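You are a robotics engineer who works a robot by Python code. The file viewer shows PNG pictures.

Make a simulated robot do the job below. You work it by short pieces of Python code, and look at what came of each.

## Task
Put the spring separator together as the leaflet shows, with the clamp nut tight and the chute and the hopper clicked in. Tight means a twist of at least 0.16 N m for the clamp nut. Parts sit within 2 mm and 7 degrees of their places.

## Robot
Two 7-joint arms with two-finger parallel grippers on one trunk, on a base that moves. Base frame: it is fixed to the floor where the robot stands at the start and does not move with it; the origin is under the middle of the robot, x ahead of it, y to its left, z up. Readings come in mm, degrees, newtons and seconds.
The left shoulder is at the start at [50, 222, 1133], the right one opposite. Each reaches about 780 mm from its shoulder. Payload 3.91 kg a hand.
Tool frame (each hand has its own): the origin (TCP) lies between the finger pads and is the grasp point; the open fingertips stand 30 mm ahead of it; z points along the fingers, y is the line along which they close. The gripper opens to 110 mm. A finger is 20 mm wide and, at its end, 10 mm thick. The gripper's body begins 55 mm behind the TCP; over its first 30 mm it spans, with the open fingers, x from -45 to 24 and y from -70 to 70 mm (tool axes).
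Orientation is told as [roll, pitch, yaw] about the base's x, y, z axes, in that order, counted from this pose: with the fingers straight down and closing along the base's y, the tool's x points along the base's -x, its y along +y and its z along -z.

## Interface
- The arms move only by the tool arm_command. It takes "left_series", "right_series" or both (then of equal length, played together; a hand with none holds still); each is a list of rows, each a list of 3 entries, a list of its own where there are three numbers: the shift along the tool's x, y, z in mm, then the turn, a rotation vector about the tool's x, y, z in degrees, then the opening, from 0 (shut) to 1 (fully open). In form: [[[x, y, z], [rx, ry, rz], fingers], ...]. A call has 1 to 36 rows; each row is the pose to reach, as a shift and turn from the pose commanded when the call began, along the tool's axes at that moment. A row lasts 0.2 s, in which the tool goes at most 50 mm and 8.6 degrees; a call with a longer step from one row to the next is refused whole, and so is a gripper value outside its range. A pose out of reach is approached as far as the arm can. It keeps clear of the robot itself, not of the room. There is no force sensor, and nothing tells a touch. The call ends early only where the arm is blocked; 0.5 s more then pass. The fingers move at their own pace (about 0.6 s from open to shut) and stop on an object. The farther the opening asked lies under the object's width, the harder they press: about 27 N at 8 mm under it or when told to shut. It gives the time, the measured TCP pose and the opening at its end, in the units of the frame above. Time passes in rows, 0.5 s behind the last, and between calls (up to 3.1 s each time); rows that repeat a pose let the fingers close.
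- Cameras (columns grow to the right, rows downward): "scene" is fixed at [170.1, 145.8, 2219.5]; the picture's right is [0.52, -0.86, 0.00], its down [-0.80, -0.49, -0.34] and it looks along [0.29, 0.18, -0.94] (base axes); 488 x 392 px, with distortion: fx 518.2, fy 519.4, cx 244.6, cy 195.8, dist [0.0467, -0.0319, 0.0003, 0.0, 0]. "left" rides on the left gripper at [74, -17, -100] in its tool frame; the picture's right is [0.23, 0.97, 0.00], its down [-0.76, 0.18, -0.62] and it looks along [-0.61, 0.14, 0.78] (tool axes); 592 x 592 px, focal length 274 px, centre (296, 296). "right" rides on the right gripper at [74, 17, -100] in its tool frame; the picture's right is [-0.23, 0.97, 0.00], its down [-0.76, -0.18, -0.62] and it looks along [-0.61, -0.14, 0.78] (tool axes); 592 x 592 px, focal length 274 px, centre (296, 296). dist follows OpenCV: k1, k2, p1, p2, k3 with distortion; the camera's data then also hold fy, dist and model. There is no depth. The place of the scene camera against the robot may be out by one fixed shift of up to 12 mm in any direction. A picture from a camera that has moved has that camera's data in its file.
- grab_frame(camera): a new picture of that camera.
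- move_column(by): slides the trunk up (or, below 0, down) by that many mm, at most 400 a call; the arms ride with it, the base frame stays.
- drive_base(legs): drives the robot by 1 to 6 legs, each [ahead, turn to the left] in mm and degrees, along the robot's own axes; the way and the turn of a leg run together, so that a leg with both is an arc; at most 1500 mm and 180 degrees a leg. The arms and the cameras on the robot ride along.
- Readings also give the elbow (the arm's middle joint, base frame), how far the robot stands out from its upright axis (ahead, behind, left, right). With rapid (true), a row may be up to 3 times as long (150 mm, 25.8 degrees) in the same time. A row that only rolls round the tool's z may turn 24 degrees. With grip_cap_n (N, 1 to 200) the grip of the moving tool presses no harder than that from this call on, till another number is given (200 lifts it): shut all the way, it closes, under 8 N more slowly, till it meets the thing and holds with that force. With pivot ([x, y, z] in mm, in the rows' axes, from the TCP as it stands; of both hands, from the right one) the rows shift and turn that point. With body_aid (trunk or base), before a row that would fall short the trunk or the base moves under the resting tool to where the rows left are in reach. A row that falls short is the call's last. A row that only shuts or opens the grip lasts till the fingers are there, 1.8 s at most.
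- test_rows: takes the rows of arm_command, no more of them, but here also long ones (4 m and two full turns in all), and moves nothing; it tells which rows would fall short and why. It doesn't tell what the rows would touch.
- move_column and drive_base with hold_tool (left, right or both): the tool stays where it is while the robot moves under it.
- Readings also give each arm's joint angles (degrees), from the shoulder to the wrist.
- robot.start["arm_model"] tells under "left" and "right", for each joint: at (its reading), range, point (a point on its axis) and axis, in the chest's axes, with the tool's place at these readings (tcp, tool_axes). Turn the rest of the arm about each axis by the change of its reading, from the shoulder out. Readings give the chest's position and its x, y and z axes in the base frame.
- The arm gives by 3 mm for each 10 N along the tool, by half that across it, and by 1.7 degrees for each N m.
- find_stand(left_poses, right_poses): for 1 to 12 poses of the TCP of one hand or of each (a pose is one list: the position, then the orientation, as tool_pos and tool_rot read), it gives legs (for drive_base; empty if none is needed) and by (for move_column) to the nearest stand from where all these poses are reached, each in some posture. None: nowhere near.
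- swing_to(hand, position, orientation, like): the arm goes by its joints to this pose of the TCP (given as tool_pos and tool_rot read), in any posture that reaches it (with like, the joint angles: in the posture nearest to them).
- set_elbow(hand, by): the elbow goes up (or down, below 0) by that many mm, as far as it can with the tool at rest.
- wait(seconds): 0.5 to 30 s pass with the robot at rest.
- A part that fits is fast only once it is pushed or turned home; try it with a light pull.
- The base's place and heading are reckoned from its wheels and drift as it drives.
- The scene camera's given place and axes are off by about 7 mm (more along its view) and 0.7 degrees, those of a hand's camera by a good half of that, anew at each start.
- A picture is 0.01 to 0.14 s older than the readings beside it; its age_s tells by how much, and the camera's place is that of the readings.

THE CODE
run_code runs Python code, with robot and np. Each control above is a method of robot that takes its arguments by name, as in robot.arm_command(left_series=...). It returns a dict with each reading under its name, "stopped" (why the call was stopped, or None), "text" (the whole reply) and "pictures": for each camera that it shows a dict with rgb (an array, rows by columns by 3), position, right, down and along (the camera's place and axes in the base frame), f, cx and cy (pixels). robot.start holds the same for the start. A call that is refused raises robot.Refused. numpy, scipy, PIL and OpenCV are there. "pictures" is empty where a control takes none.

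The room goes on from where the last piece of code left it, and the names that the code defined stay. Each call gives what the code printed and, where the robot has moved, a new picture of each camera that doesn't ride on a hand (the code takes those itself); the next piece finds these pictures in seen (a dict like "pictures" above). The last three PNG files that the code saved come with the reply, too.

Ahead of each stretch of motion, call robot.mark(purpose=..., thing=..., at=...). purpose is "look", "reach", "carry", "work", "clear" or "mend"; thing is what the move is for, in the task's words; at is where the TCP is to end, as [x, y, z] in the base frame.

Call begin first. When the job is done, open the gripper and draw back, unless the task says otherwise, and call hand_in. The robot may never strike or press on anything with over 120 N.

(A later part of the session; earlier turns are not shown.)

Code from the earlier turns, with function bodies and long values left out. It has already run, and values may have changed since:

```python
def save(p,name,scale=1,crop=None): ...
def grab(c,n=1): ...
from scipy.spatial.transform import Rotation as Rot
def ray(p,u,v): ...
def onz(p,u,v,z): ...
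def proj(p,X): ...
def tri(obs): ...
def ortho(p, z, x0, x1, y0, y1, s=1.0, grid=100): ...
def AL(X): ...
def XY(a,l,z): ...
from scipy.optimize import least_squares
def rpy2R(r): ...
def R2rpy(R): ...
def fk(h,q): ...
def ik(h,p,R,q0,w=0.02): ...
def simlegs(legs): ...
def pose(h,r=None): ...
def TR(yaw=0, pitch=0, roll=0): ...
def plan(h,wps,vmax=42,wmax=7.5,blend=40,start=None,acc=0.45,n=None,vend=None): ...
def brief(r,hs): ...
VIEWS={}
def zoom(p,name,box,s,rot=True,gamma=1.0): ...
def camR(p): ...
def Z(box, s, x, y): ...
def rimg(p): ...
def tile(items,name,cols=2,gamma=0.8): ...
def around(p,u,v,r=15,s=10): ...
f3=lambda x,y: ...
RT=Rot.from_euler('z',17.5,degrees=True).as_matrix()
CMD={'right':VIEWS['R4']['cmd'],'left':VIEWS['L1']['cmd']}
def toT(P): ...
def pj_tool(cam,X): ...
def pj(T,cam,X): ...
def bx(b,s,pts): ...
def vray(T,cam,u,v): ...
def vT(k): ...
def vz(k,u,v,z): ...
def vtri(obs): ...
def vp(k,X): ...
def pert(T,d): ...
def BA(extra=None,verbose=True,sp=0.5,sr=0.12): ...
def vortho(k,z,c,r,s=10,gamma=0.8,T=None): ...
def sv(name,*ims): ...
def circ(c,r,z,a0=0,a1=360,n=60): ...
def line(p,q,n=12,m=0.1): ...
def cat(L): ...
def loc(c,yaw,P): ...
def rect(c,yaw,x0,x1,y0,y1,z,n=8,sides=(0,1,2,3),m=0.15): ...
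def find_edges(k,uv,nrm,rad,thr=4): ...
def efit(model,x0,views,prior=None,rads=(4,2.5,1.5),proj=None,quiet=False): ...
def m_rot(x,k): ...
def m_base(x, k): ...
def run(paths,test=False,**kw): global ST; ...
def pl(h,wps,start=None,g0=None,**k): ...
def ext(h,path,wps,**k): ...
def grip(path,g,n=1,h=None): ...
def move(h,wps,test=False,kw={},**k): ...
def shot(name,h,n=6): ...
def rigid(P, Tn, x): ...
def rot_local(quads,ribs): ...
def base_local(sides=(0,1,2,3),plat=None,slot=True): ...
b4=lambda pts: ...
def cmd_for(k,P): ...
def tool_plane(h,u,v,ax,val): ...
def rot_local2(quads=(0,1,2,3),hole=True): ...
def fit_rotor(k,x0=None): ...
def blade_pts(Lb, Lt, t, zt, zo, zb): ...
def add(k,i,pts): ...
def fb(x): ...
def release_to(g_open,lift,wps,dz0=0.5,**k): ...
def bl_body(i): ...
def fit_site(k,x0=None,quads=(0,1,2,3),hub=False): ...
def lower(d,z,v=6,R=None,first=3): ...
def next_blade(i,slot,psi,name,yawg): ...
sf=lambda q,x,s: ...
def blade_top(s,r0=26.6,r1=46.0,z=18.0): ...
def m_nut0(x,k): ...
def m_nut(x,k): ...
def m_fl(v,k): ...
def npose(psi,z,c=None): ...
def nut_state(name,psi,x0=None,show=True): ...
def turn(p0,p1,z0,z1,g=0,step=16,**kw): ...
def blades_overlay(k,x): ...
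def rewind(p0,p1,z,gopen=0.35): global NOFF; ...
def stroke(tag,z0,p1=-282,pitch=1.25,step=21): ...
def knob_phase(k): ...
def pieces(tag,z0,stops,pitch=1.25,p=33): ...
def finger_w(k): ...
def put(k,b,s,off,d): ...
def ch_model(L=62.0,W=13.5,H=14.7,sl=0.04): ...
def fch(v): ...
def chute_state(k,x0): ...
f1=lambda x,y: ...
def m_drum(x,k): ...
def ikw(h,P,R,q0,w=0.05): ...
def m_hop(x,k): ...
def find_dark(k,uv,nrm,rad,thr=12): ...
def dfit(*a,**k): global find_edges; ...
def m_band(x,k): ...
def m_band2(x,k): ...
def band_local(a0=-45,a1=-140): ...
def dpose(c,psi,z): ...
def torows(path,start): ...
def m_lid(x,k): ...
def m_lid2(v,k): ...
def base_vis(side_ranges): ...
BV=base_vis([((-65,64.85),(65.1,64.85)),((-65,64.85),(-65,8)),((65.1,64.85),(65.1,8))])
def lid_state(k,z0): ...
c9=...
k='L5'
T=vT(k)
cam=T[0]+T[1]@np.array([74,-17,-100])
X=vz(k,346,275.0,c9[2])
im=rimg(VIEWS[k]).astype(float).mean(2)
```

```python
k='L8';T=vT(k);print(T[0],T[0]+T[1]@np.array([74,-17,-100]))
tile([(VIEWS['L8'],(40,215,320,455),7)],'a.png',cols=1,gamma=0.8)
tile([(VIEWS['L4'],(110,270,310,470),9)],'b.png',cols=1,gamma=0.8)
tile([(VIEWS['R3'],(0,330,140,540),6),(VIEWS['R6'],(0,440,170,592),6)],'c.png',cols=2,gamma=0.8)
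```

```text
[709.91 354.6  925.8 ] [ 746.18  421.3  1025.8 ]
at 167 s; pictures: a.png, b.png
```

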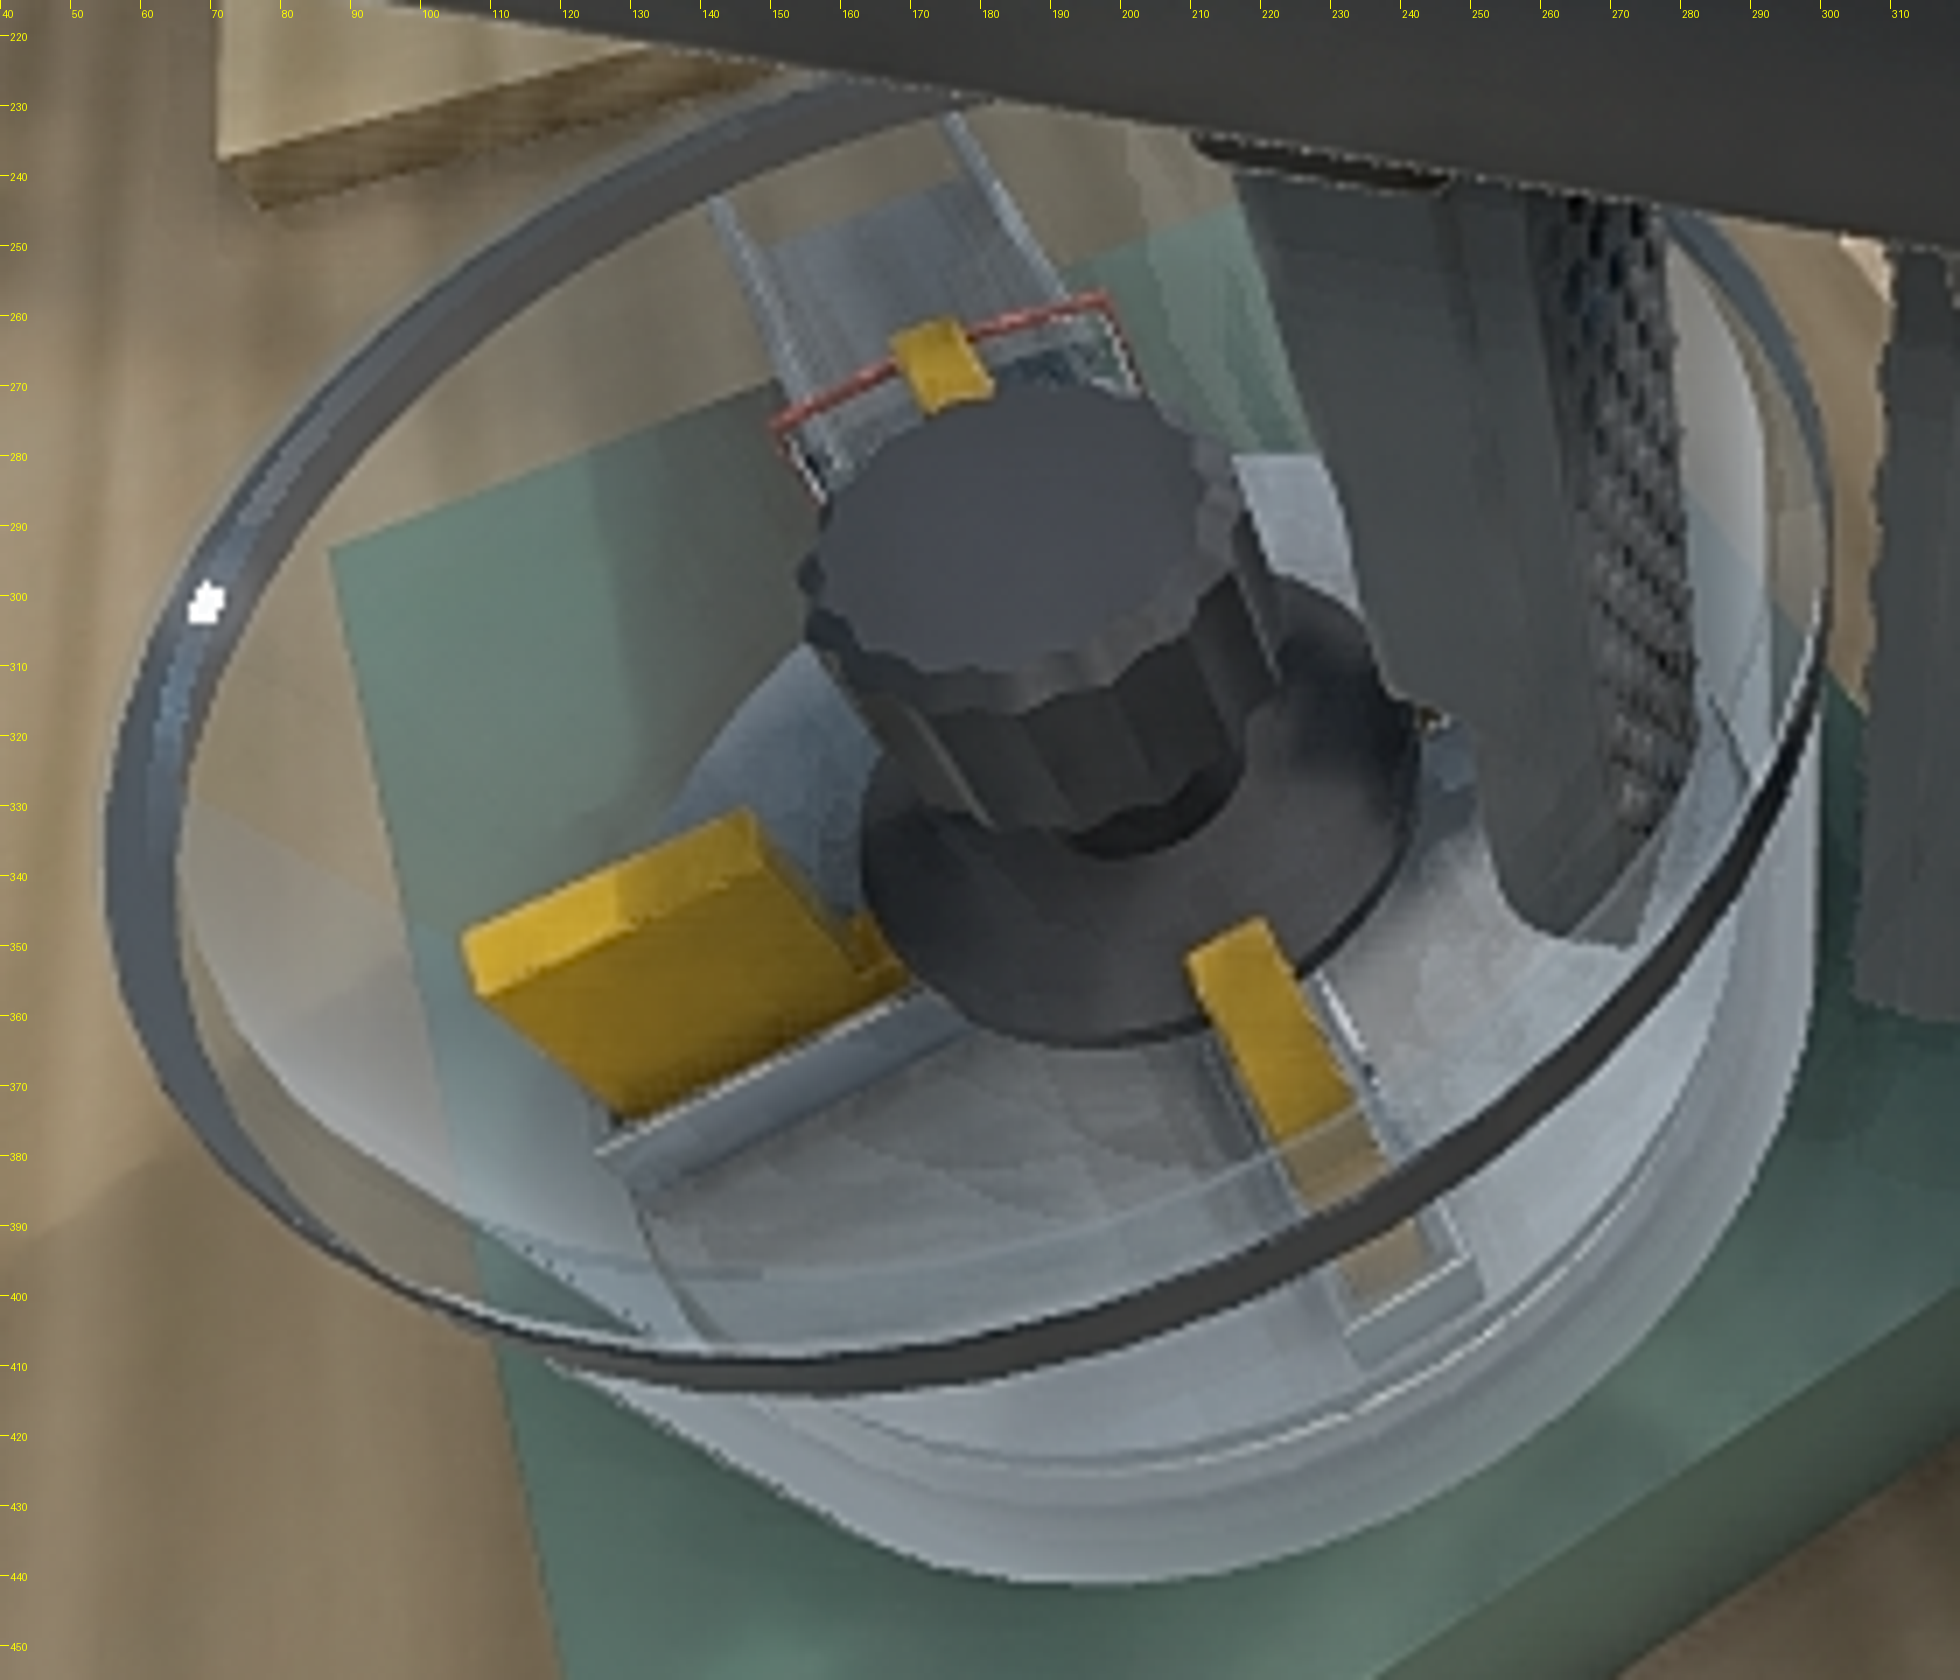

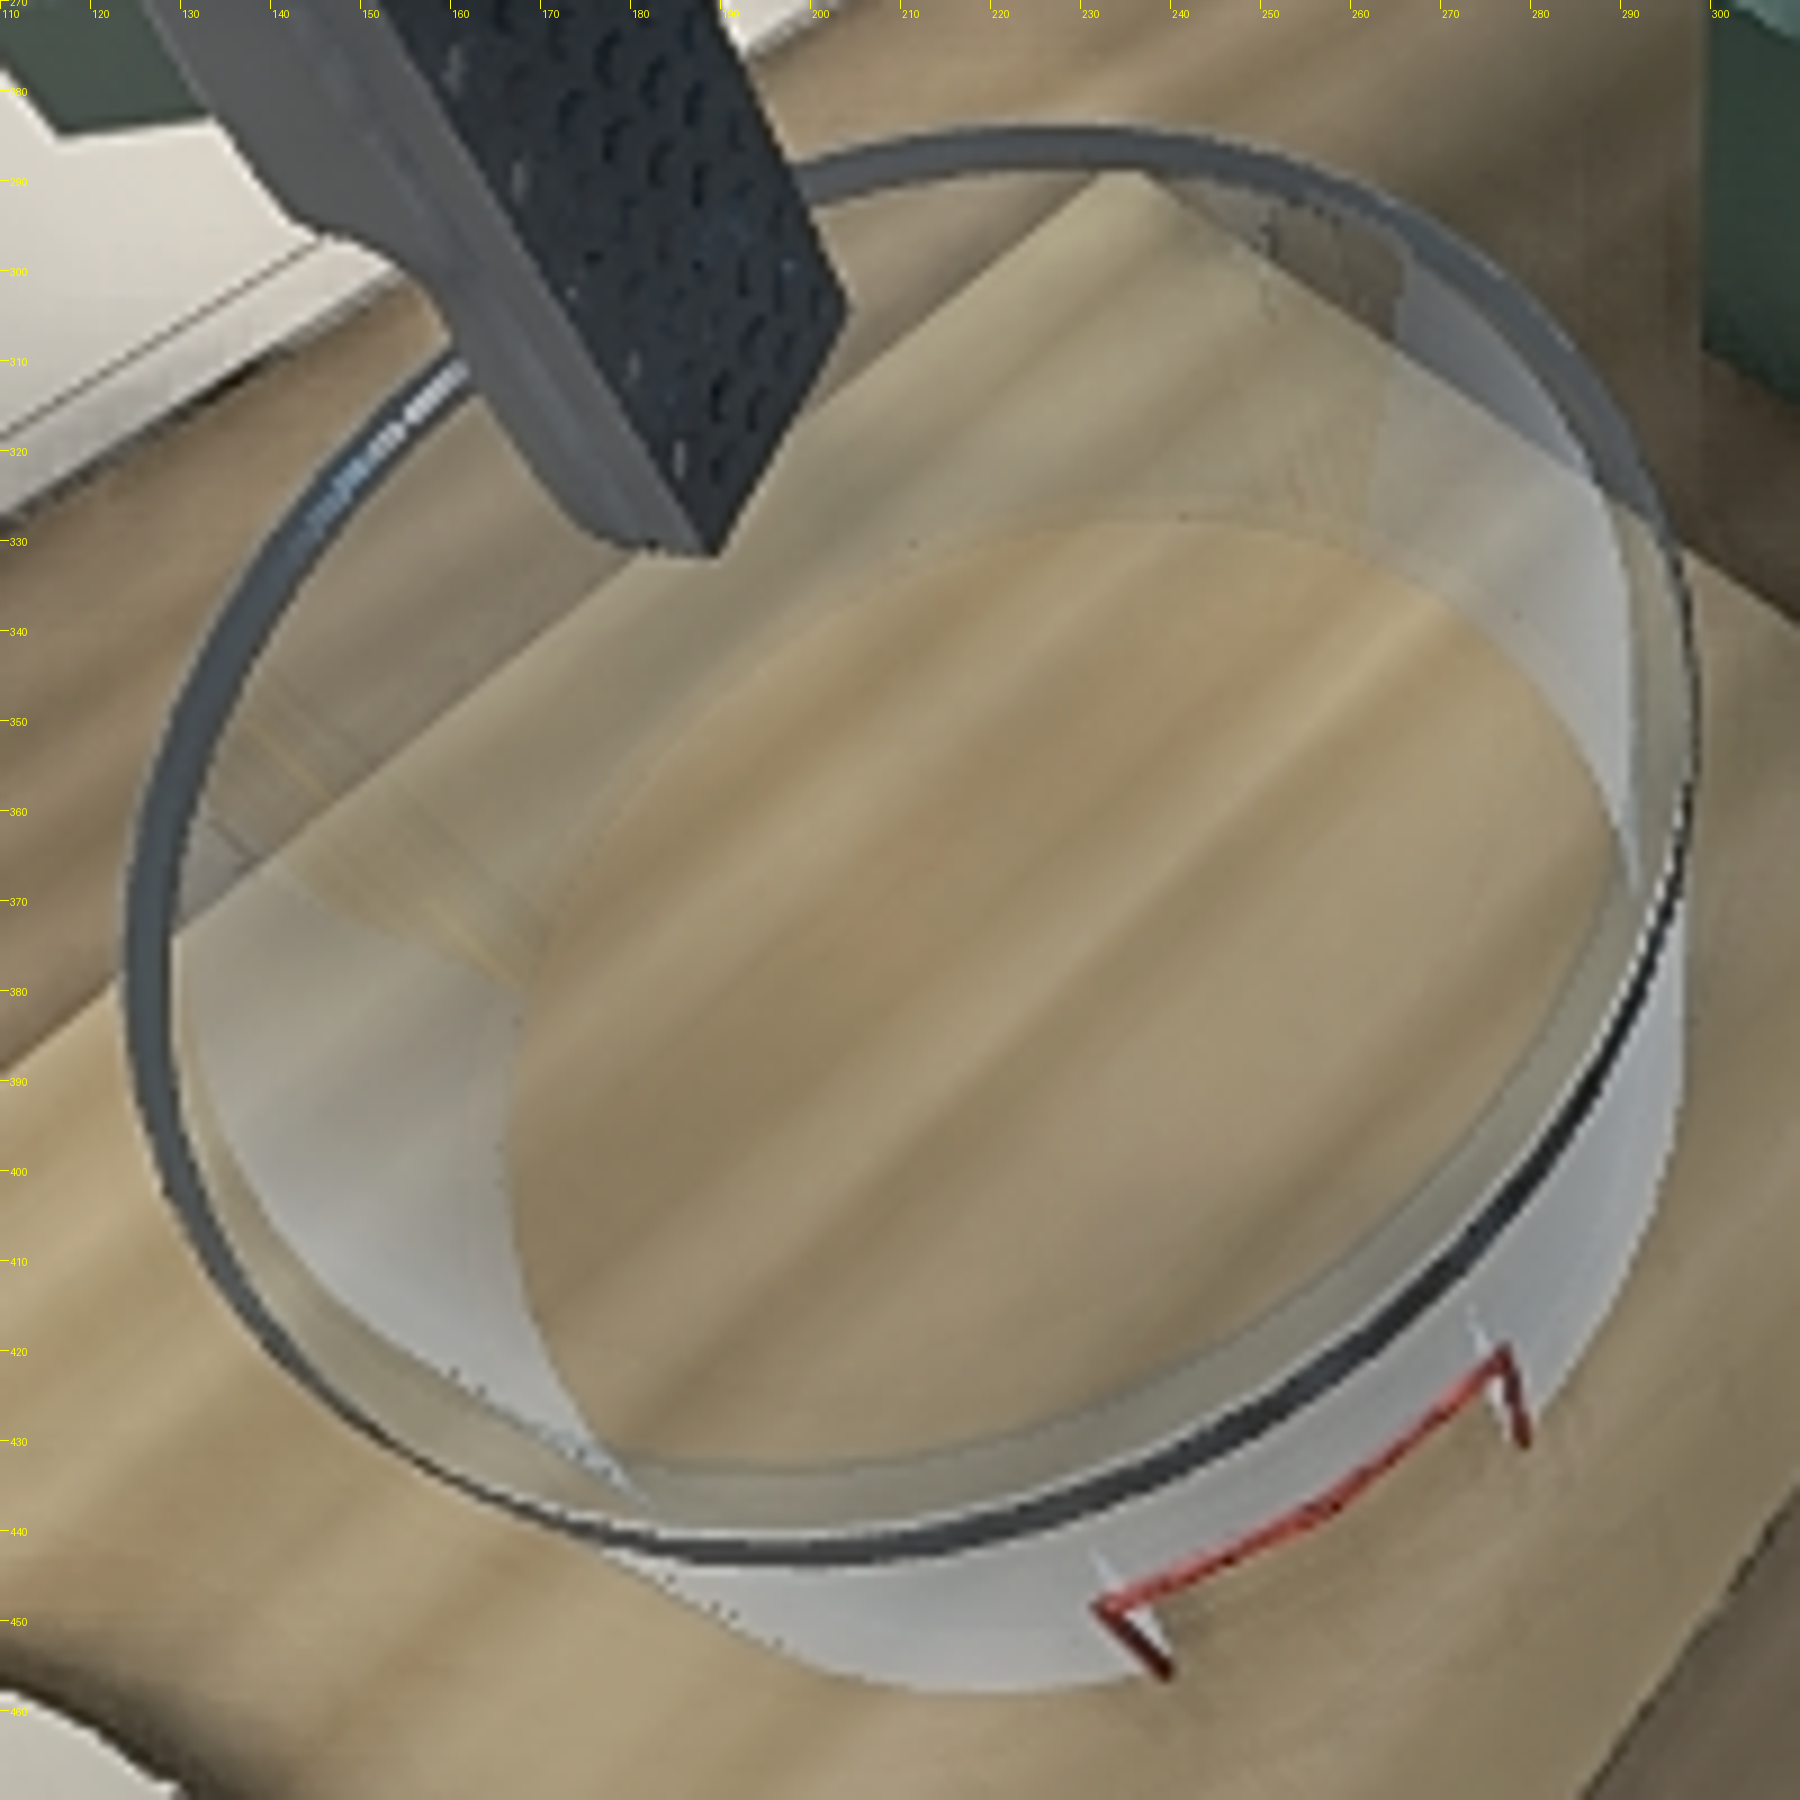

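```python
k='L8'
y=efit(lambda v,k:rigid(*BV,v),[749.8,319.3,859.7,0,0,4.2],[k],prior=[3,3,2,.1,.1,1],rads=(4,2.5,1.5))
# hand-picked points (picture coords from the 7x crop)
def P7(*pts): return np.array([(40+x/7,215+y/7) for x,y in pts])
foot=P7((1100,1583),(1300,1560),(1500,1460),(1700,1268),(1800,1075),(1000,1572))
top_far=P7((105,850),(150,640),(300,420),(500,245),(700,130),(1800,370))   # outer top edge of band (far side)
bot_far=P7((178,850),(215,660),(350,455),(550,290),(750,180))
top_near=P7((800,1355),(1000,1333),(1200,1262),(1400,1160),(1600,1000))
bot_near=P7((800,1393),(1000,1374),(1200,1305),(1400,1202),(1600,1048))
inner=P7((760,1275),(1000,1245),(1200,1180),(1350,1105))
def rad(pts,c,z): 
    X=np.array([vz(k,u,v,z) for u,v in pts]);return np.hypot(*(X[:,:2]-c).T)
def res(x):
    c=x[:2];return np.concatenate([rad(foot,c,y[2])-x[2],rad(top_far,c,x[3])-x[5],rad(top_near,c,x[3])-x[5],rad(bot_far,c,x[4])-x[5],rad(bot_near,c,x[4])-x[5],[(x[5]-x[2]-0.3)*3]])
s=least_squares(res,[749,319,56,922,917,56.4]);print(s.x,s.x[3]-y[2],s.x[4]-y[2],np.round(s.fun,2))
print('inner r',rad(inner,s.x[:2],s.x[3]+0.3))
for kk in ['L10','L11']:
    print(kk);yy,ff,ll=lid_state(kk,859.7)
```

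```text
fit [750.45 318.51 860.63  -0.01  -0.02   4.37] sd [0.06 0.04 0.12 0.1  0.1  0.06] med px 0.09 n 69
[750.17 319.37  55.57 921.82 916.07  55.88] 61.19203802452887 55.44207355498827 [-0.29  0.32 -0.06 -0.04  0.57 -0.56  0.16  0.24 -0.35 -0.3   0.31  0.13  0.11  0.35 -0.13 -0.14 -0.18 -0.36  0.49  0.51 -0.33 -0.33  0.38  0.42
 -0.22 -0.45 -0.26  0.02]
inner r [51.98 51.66 51.5  51.48]
L10
fit [749.25 318.97 861.04  -0.     0.     4.18] sd [0.08 0.05 0.15 0.1  0.1  0.07] med px 0.15 n 69
fit [748.72 319.17 861.03] sd [0.12 0.03 0.1 ] med px 0.12 n 43
fit [749.5  318.44 934.64] sd [0.02 0.04 0.06] med px 0.09 n 84
lid in tool [-0.57  0.   32.36] lid-housing [ 0.26 -0.53 73.6 ] drum foot-housing [-0.52  0.2  -0.  ]
L11
fit [749.48 319.08 855.47   0.01   0.     4.22] sd [0.08 0.05 0.14 0.1  0.1  0.07] med px 0.16 n 69
fit [748.93 319.27 855.48] sd [0.11 0.03 0.1 ] med px 0.09 n 43
fit [748.86 319.2  922.14] sd [0.02 0.04 0.06] med px 0.1 n 84
lid in tool [-0.56  0.01 32.36] lid-housing [-0.63  0.12 66.66] drum foot-housing [-0.56  0.19  0.  ]
at 167 s; pictures: a.png
```

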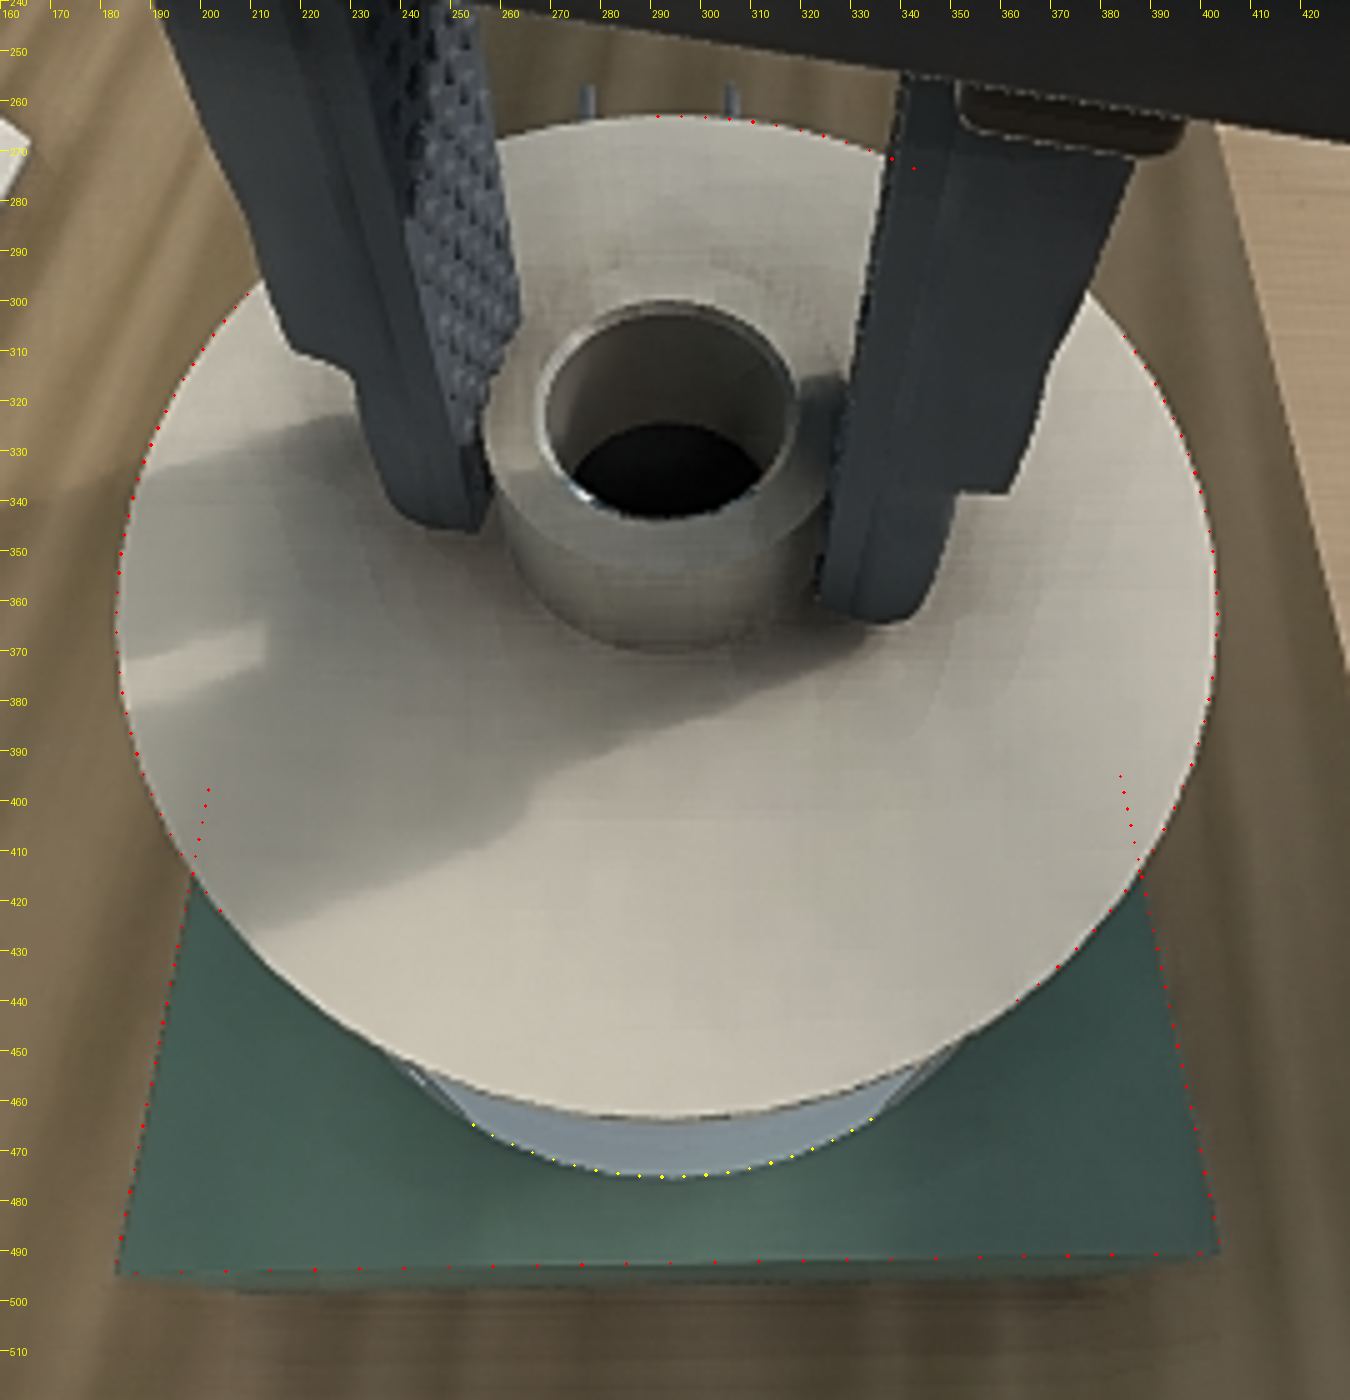

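```python
tile([(VIEWS['R40'],(235,315,345,425),9),(VIEWS['R4'],(405,215,495,295),10),(VIEWS['R1'],(475,235,530,290),16)],'a.png',cols=2,gamma=0.6)
def TT(psi,tilt): return TR(psi)@Rot.from_rotvec([0,-tilt,0],degrees=True).as_matrix()
RL=TT(-45,55);print('tool z (table)',RT.T@RL[:,2])
wps=[(XY(748.95,319.75,959.0),None,0.5),(XY(748.95,319.75,992),None,0.55),(XY(700,370,1000),TT(-85,15),0.7),(XY(632,436,932),RL,0.9)]
r=move('left',wps,test=True)
```

```text
tool z (table) [ 0.58 -0.58 -0.57]
13 rows every row is in reach
at 167 s; pictures: scene, a.png
```

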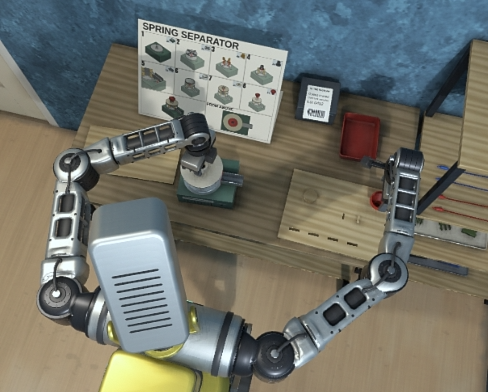

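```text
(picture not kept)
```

```python
RL=TR(-45,55)
p0=[(XY(748.95,319.75,958.6),CMD['left'][1],0.0)]
p0=grip(p0,0.5)
path=ext('left',p0,[(XY(748.95,319.75,992),None,0.5),(XY(700,370,1000),TR(-85,15),0.7),(XY(632,436,932),RL,0.9)])
for p,R,g in path:
    pts=np.array([AL(p+R@np.array([x,s*(g*55+t),30])) for x in(-10,10) for s in(-1,1) for t in (0,10)])
    rr=np.hypot(pts[:,0]-749,pts[:,1]-319.3)
    print(np.round(AL(p),0),round(g,2),'tip min r',round(rr.min()),'min z',round(pts[:,2].min()))
r=run({'left':path},test=True)
```

```text
[749. 320. 959.] 0.0 tip min r 10 min z 929
[749. 320. 959.] 0.5 tip min r 29 min z 929
[749. 320. 972.] 0.5 tip min r 29 min z 942
[741. 328. 993.] 0.53 tip min r 20 min z 963
[726. 343. 996.] 0.59 tip min r 13 min z 964
[706. 363. 996.] 0.66 tip min r 30 min z 964
[693. 377. 990.] 0.71 tip min r 46 min z 958
[686. 384. 985.] 0.74 tip min r 56 min z 952
[678. 391. 978.] 0.76 tip min r 67 min z 944
[669. 400. 969.] 0.79 tip min r 80 min z 936
[661. 408. 961.] 0.82 tip min r 94 min z 928
[652. 417. 952.] 0.84 tip min r 109 min z 920
[643. 425. 943.] 0.87 tip min r 124 min z 914
[635. 433. 935.] 0.89 tip min r 138 min z 908
[632. 436. 932.] 0.9 tip min r 144 min z 907
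15 rows every row is in reach
at 167 s; pictures: scene
```

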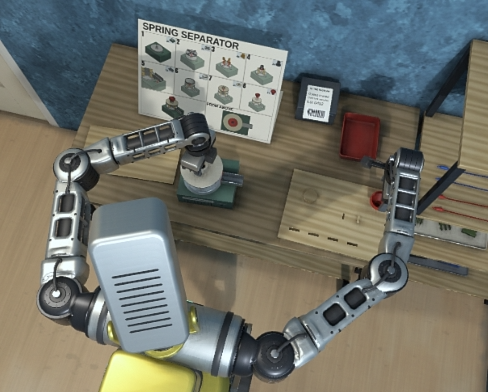

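```python
robot.mark(purpose='clear',thing='lid',at=[float(x) for x in XY(632,436,932)])
r=run({'left':path})
shot('L12','left')
tile([(VIEWS['L12'],(0,0,592,592),3)],'a.png',cols=1,gamma=0.9)
u,v=vp('L12',np.array([[749,319.3,915.]]))[0]
tile([(VIEWS['L12'],(int(u-80),int(v-55),int(u+80),int(v+85)),12)],'b.png',cols=1,gamma=0.8)
```

```text
left cmd [632. 436. 932.] yaw -45.0 read-cmd [-1.15 -0.86  0.3 ] fk-cmd [-0.73 -0.39  0.42] rot [-0.11 -0.03  0.12] w 98.5 q [48.8, 84.0, -72.6, 138.9, 43.2, -25.8, 31.7]
15 rows t 170.8 stopped None chest z 1137.4
at 171 s; pictures: scene, a.png, b.png
```

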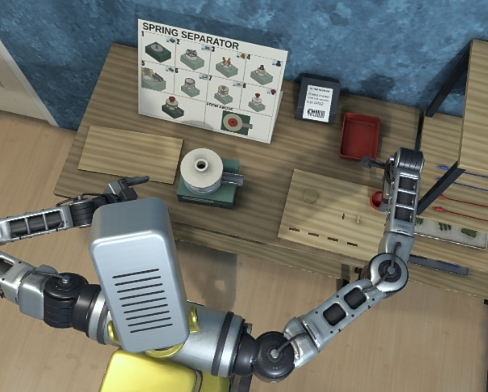

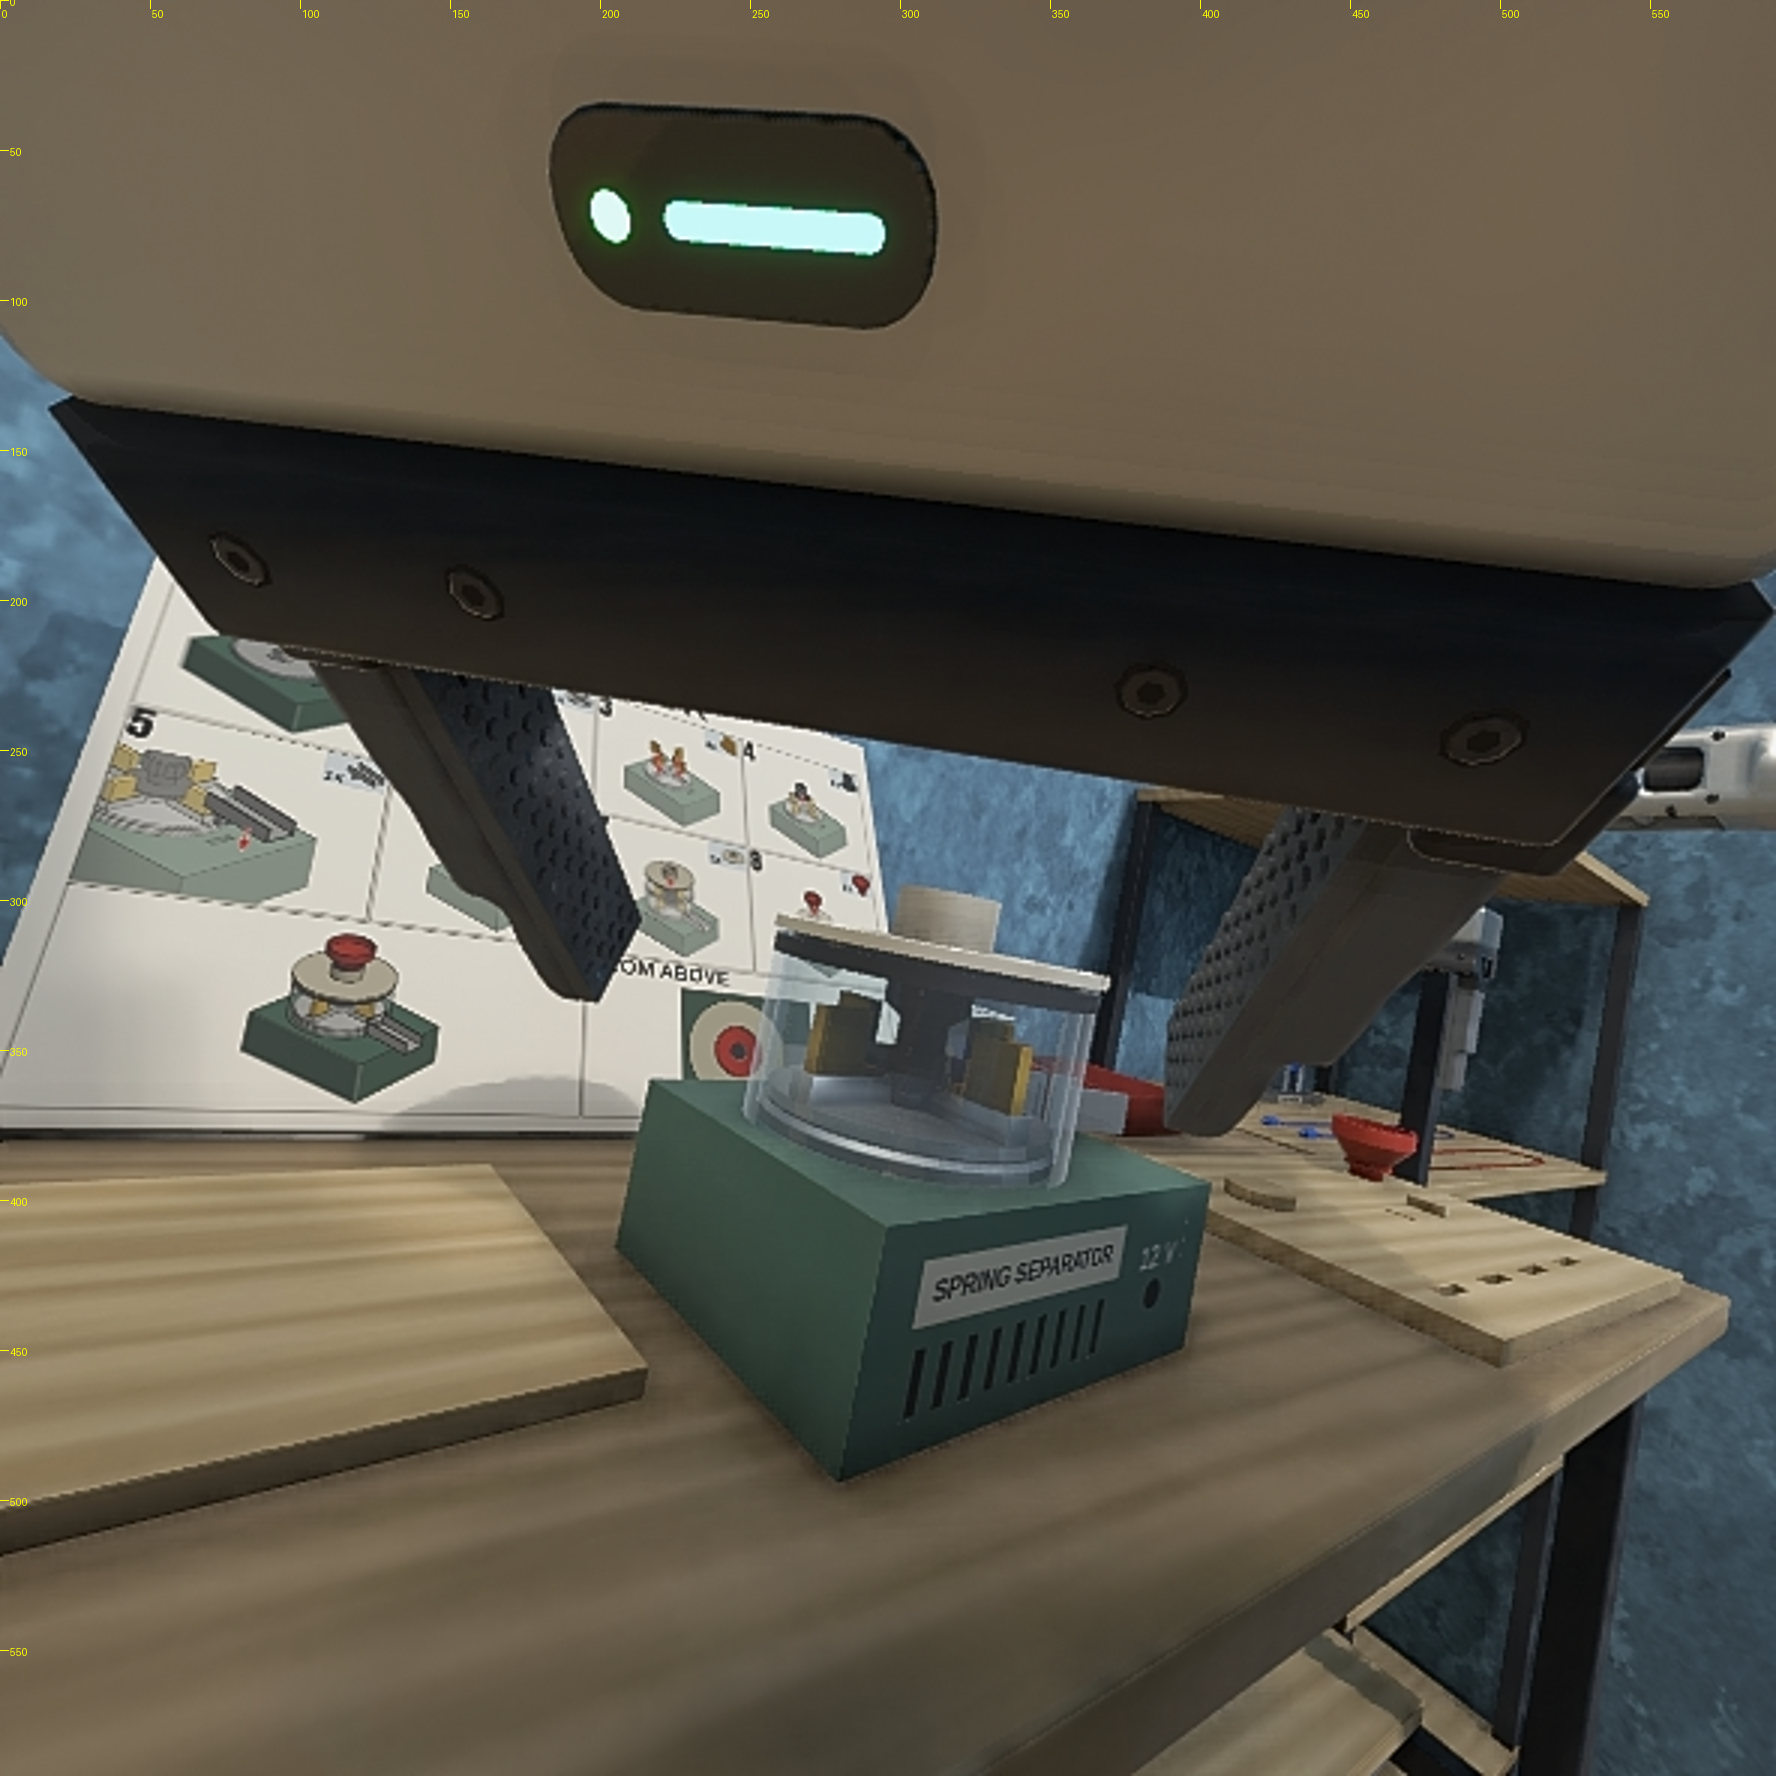

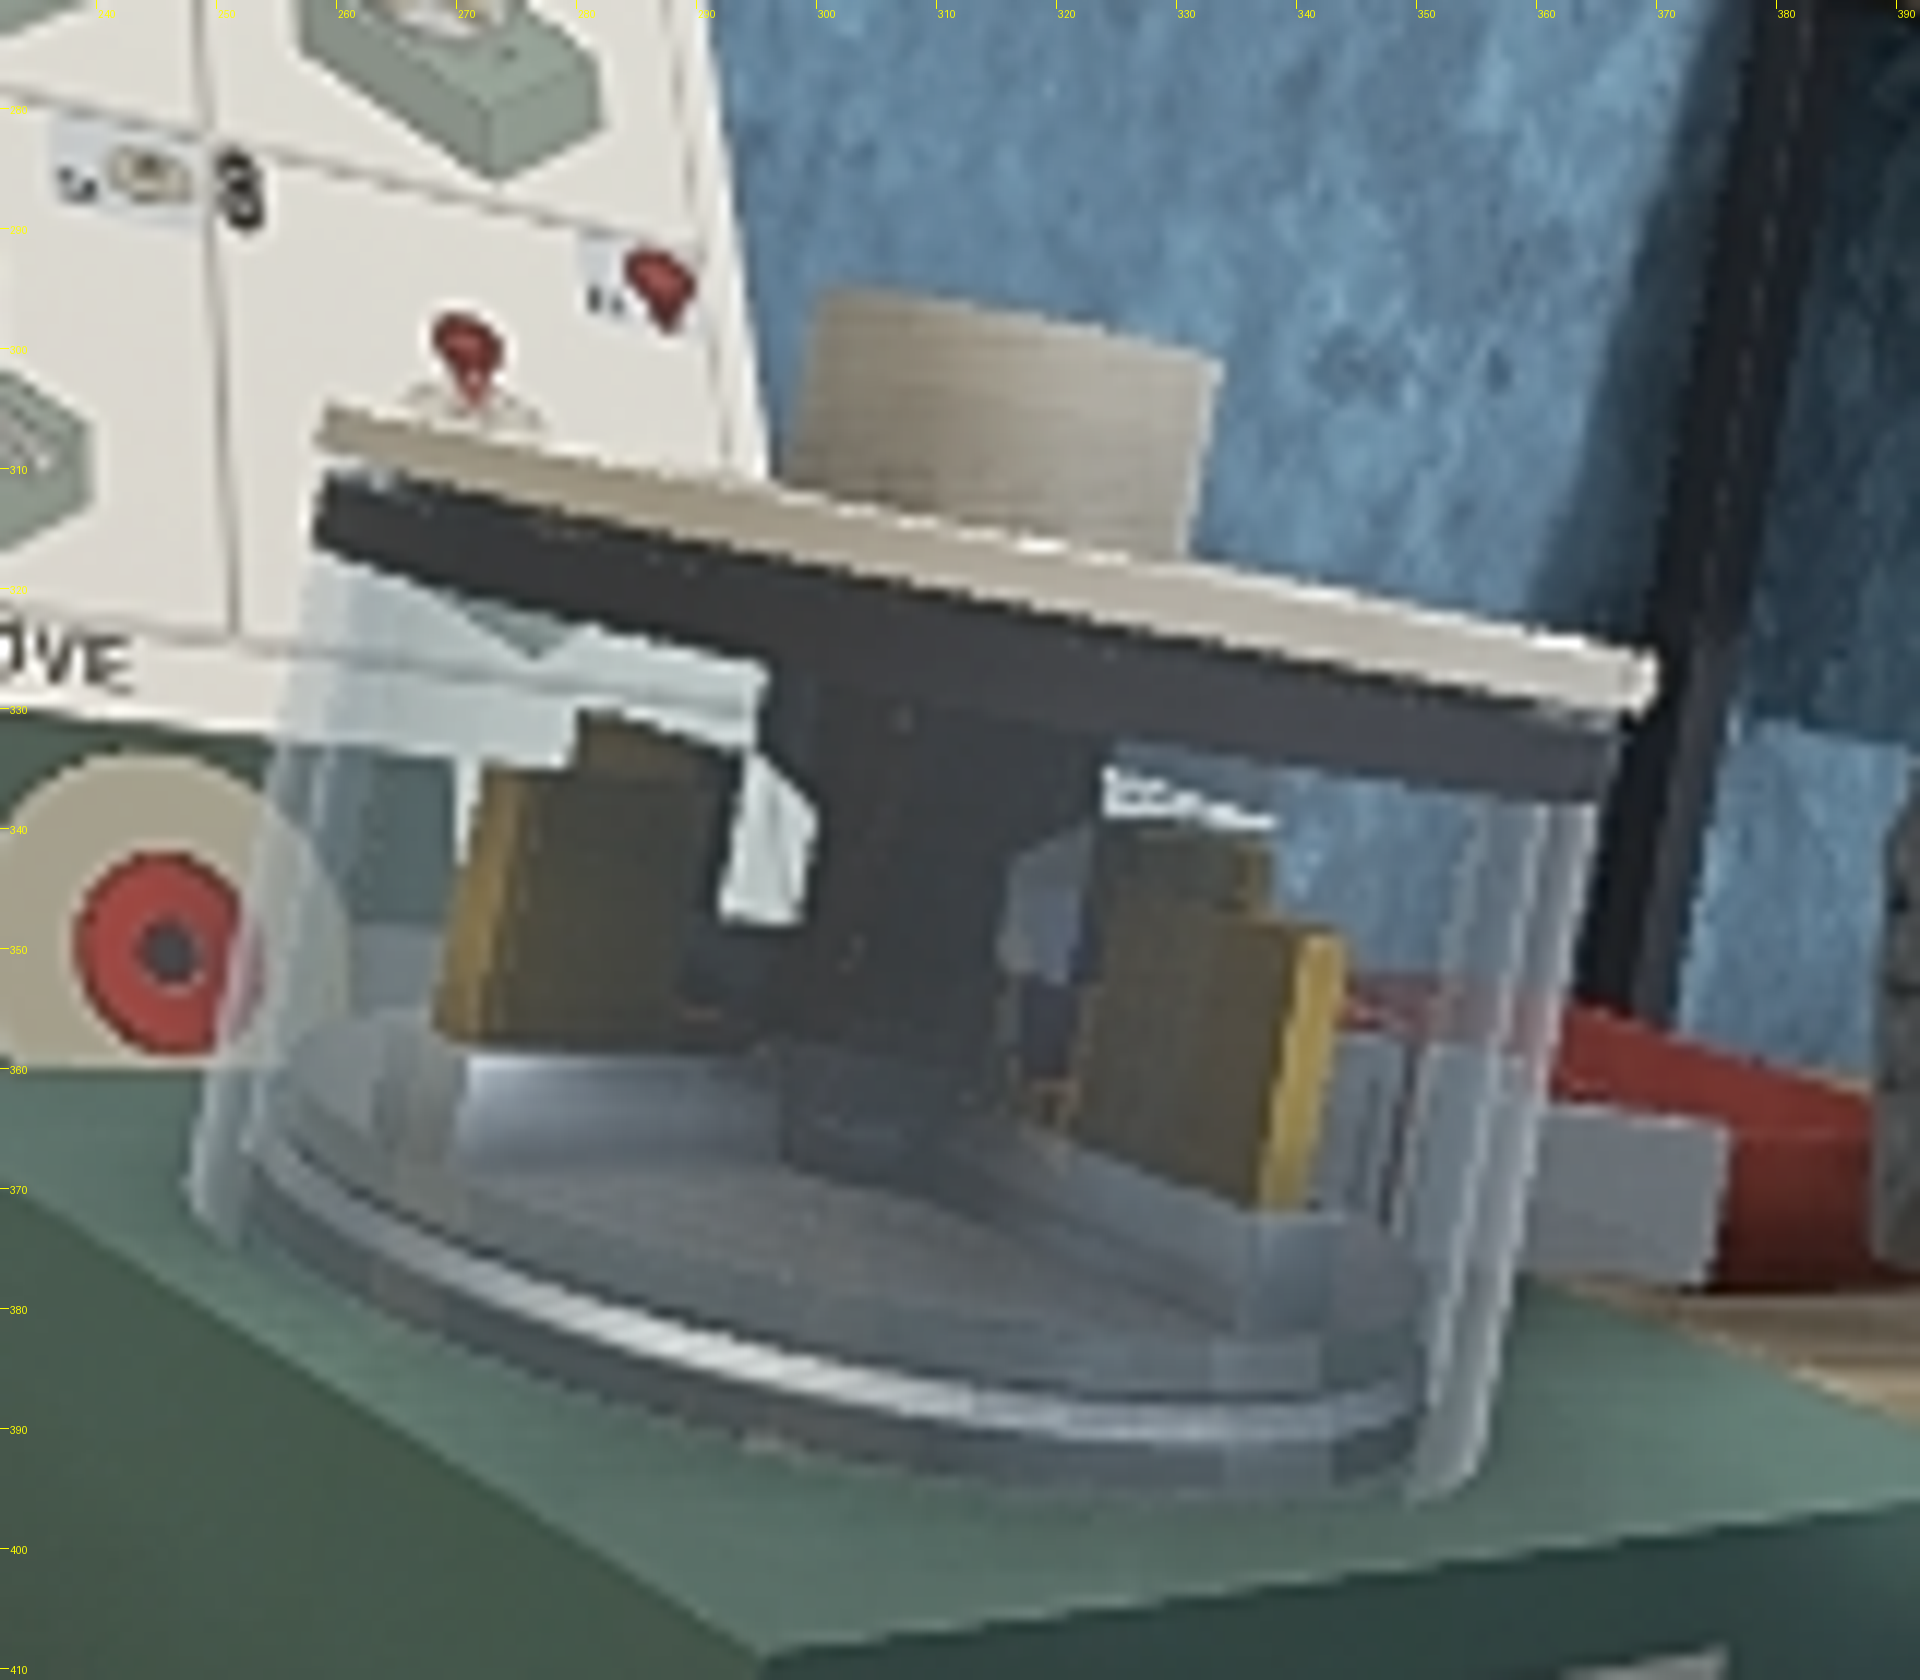

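```python
k='R40';T=vT(k);cam=T[0]+T[1]@np.array([74,17,-100]);print(T[0],cam)
def hop(v,k):
    c=v[:2];zt,ro,ri,hb,rb,zb1,zb0=v[2:9]
    return cat([circ(c,ro,zt,170,370,40),circ(c,ri,zt,150,390,40),circ(c,ro,zt-hb,50,130,20),circ(c,ri,zt-hb,225,320,20),circ(c,rb,zb1,0,360,24),circ(c,rb,zb0,235,305,8)])
x0=[798,-185.5,852,27.5,25,12,10,828,810]
H=efit(hop,x0,[k],prior=[3,3,3,2,2,4,2,6,0.05],rads=(4,3,2,1.5))
tile([(VIEWS['R40'],(235,315,345,425),9,[(vp('R40',hop(H,k)[0]),'yellow')]),(VIEWS['R4'],(405,215,495,295),10,[(vp('R4',cat([circ(H,H[3],H[2]),circ(H,H[3],H[2]-H[5],90,240),circ(H,12,810,90,240,15)])[0]),'yellow')]),(VIEWS['L12'],(430,360,485,405),16),(VIEWS['L12'],(75,305,150,370),12)],'a.png',cols=2,gamma=0.6)
```

```text
[ 798.  -185.5  920. ] [ 812.41 -110.95 1020.  ]
fit [ 798.76 -186.67  852.01   26.34   26.35   11.62    9.1   827.09  810.  ] sd [0.07 0.12 0.29 0.07 0.1  0.21 0.06 0.34 0.05] med px 0.21 n 142
at 171 s; pictures: a.png
```

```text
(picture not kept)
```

```python
def P9(*pts): return np.array([(235+x/8.78,315+y/8.78) for x,y in pts])   # picture shown at 966/110 px per px
def P10(*pts): return np.array([(405+(x-966)/9.756,215+y/9.756) for x,y in pts])
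o40=P9((103,480),(135,320),(230,200),(350,135),(470,115),(600,137),(720,213),(810,330),(847,460),(470,817),(600,792),(720,718),(340,797))
i40=P9((470,142),(600,165),(720,250),(790,345),(815,460),(470,779),(600,753),(720,672),(139,480),(250,223))
b40=P9((470,868),(350,846),(600,848),(720,770),(230,768))
o4=P10((1350,93),(1500,130),(1620,210),(1697,340),(1480,480),(1350,467),(1200,408))
b4=P10((1440,585),(1300,562),(1150,490),(1550,560))
def rr(k,pts,c,z):
    X=np.array([vz(k,u,v,z) for u,v in pts]);return np.hypot(*(X[:,:2]-c).T)
def res(x):
    c=x[:2];zt,ro,ri,hb=x[2:]
    return np.concatenate([rr('R40',o40,c,zt)-ro,rr('R40',i40,c,zt)-ri,rr('R40',b40,c,zt-hb)-ro,0.3*(rr('R4',o4,c,zt)-ro),0.3*(rr('R4',b4,c,zt-hb)-ro)])
s=least_squares(res,[798,-185.5,852,27.5,25,12]);HP=s.x;print(HP,np.round(s.fun,2))
prof=lambda k,c,zt:vp(k,cat([circ(c,HP[3],zt,0,360,40),circ(c,HP[3],zt-HP[5],0,360,40),circ(c,11.7,810,0,360,20),circ(c,16,818,0,360,20)])[0])
tile([(VIEWS['R40'],(235,315,345,425),8,[(prof('R40',HP,HP[2]),'yellow')]),(VIEWS['R4'],(405,215,495,295),10,[(prof('R4',HP,HP[2]),'yellow')]),(VIEWS['L12'],(430,360,485,405),16,[(prof('L12',HP,HP[2]),'yellow')]),(VIEWS['R5'],(430,205,490,245),15,[(prof('R5',HP,HP[2]),'yellow')])],'a.png',cols=2,gamma=0.6)
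```

```text
[ 798.5  -188.65  850.86   27.74   25.26   12.23] [-0.18  0.15  0.32  0.27  0.19 -0.02 -0.64 -0.37  0.35  0.06 -0.03 -0.22  0.1   0.09 -0.   -0.47  0.17  0.45  0.02  0.01 -0.01 -0.34  0.08  0.04
 -0.09  0.31  0.1  -0.42  0.03  0.23 -0.08 -0.17 -0.18  0.1   0.35  0.14 -0.04 -0.15  0.02]
at 171 s; pictures: a.png
```

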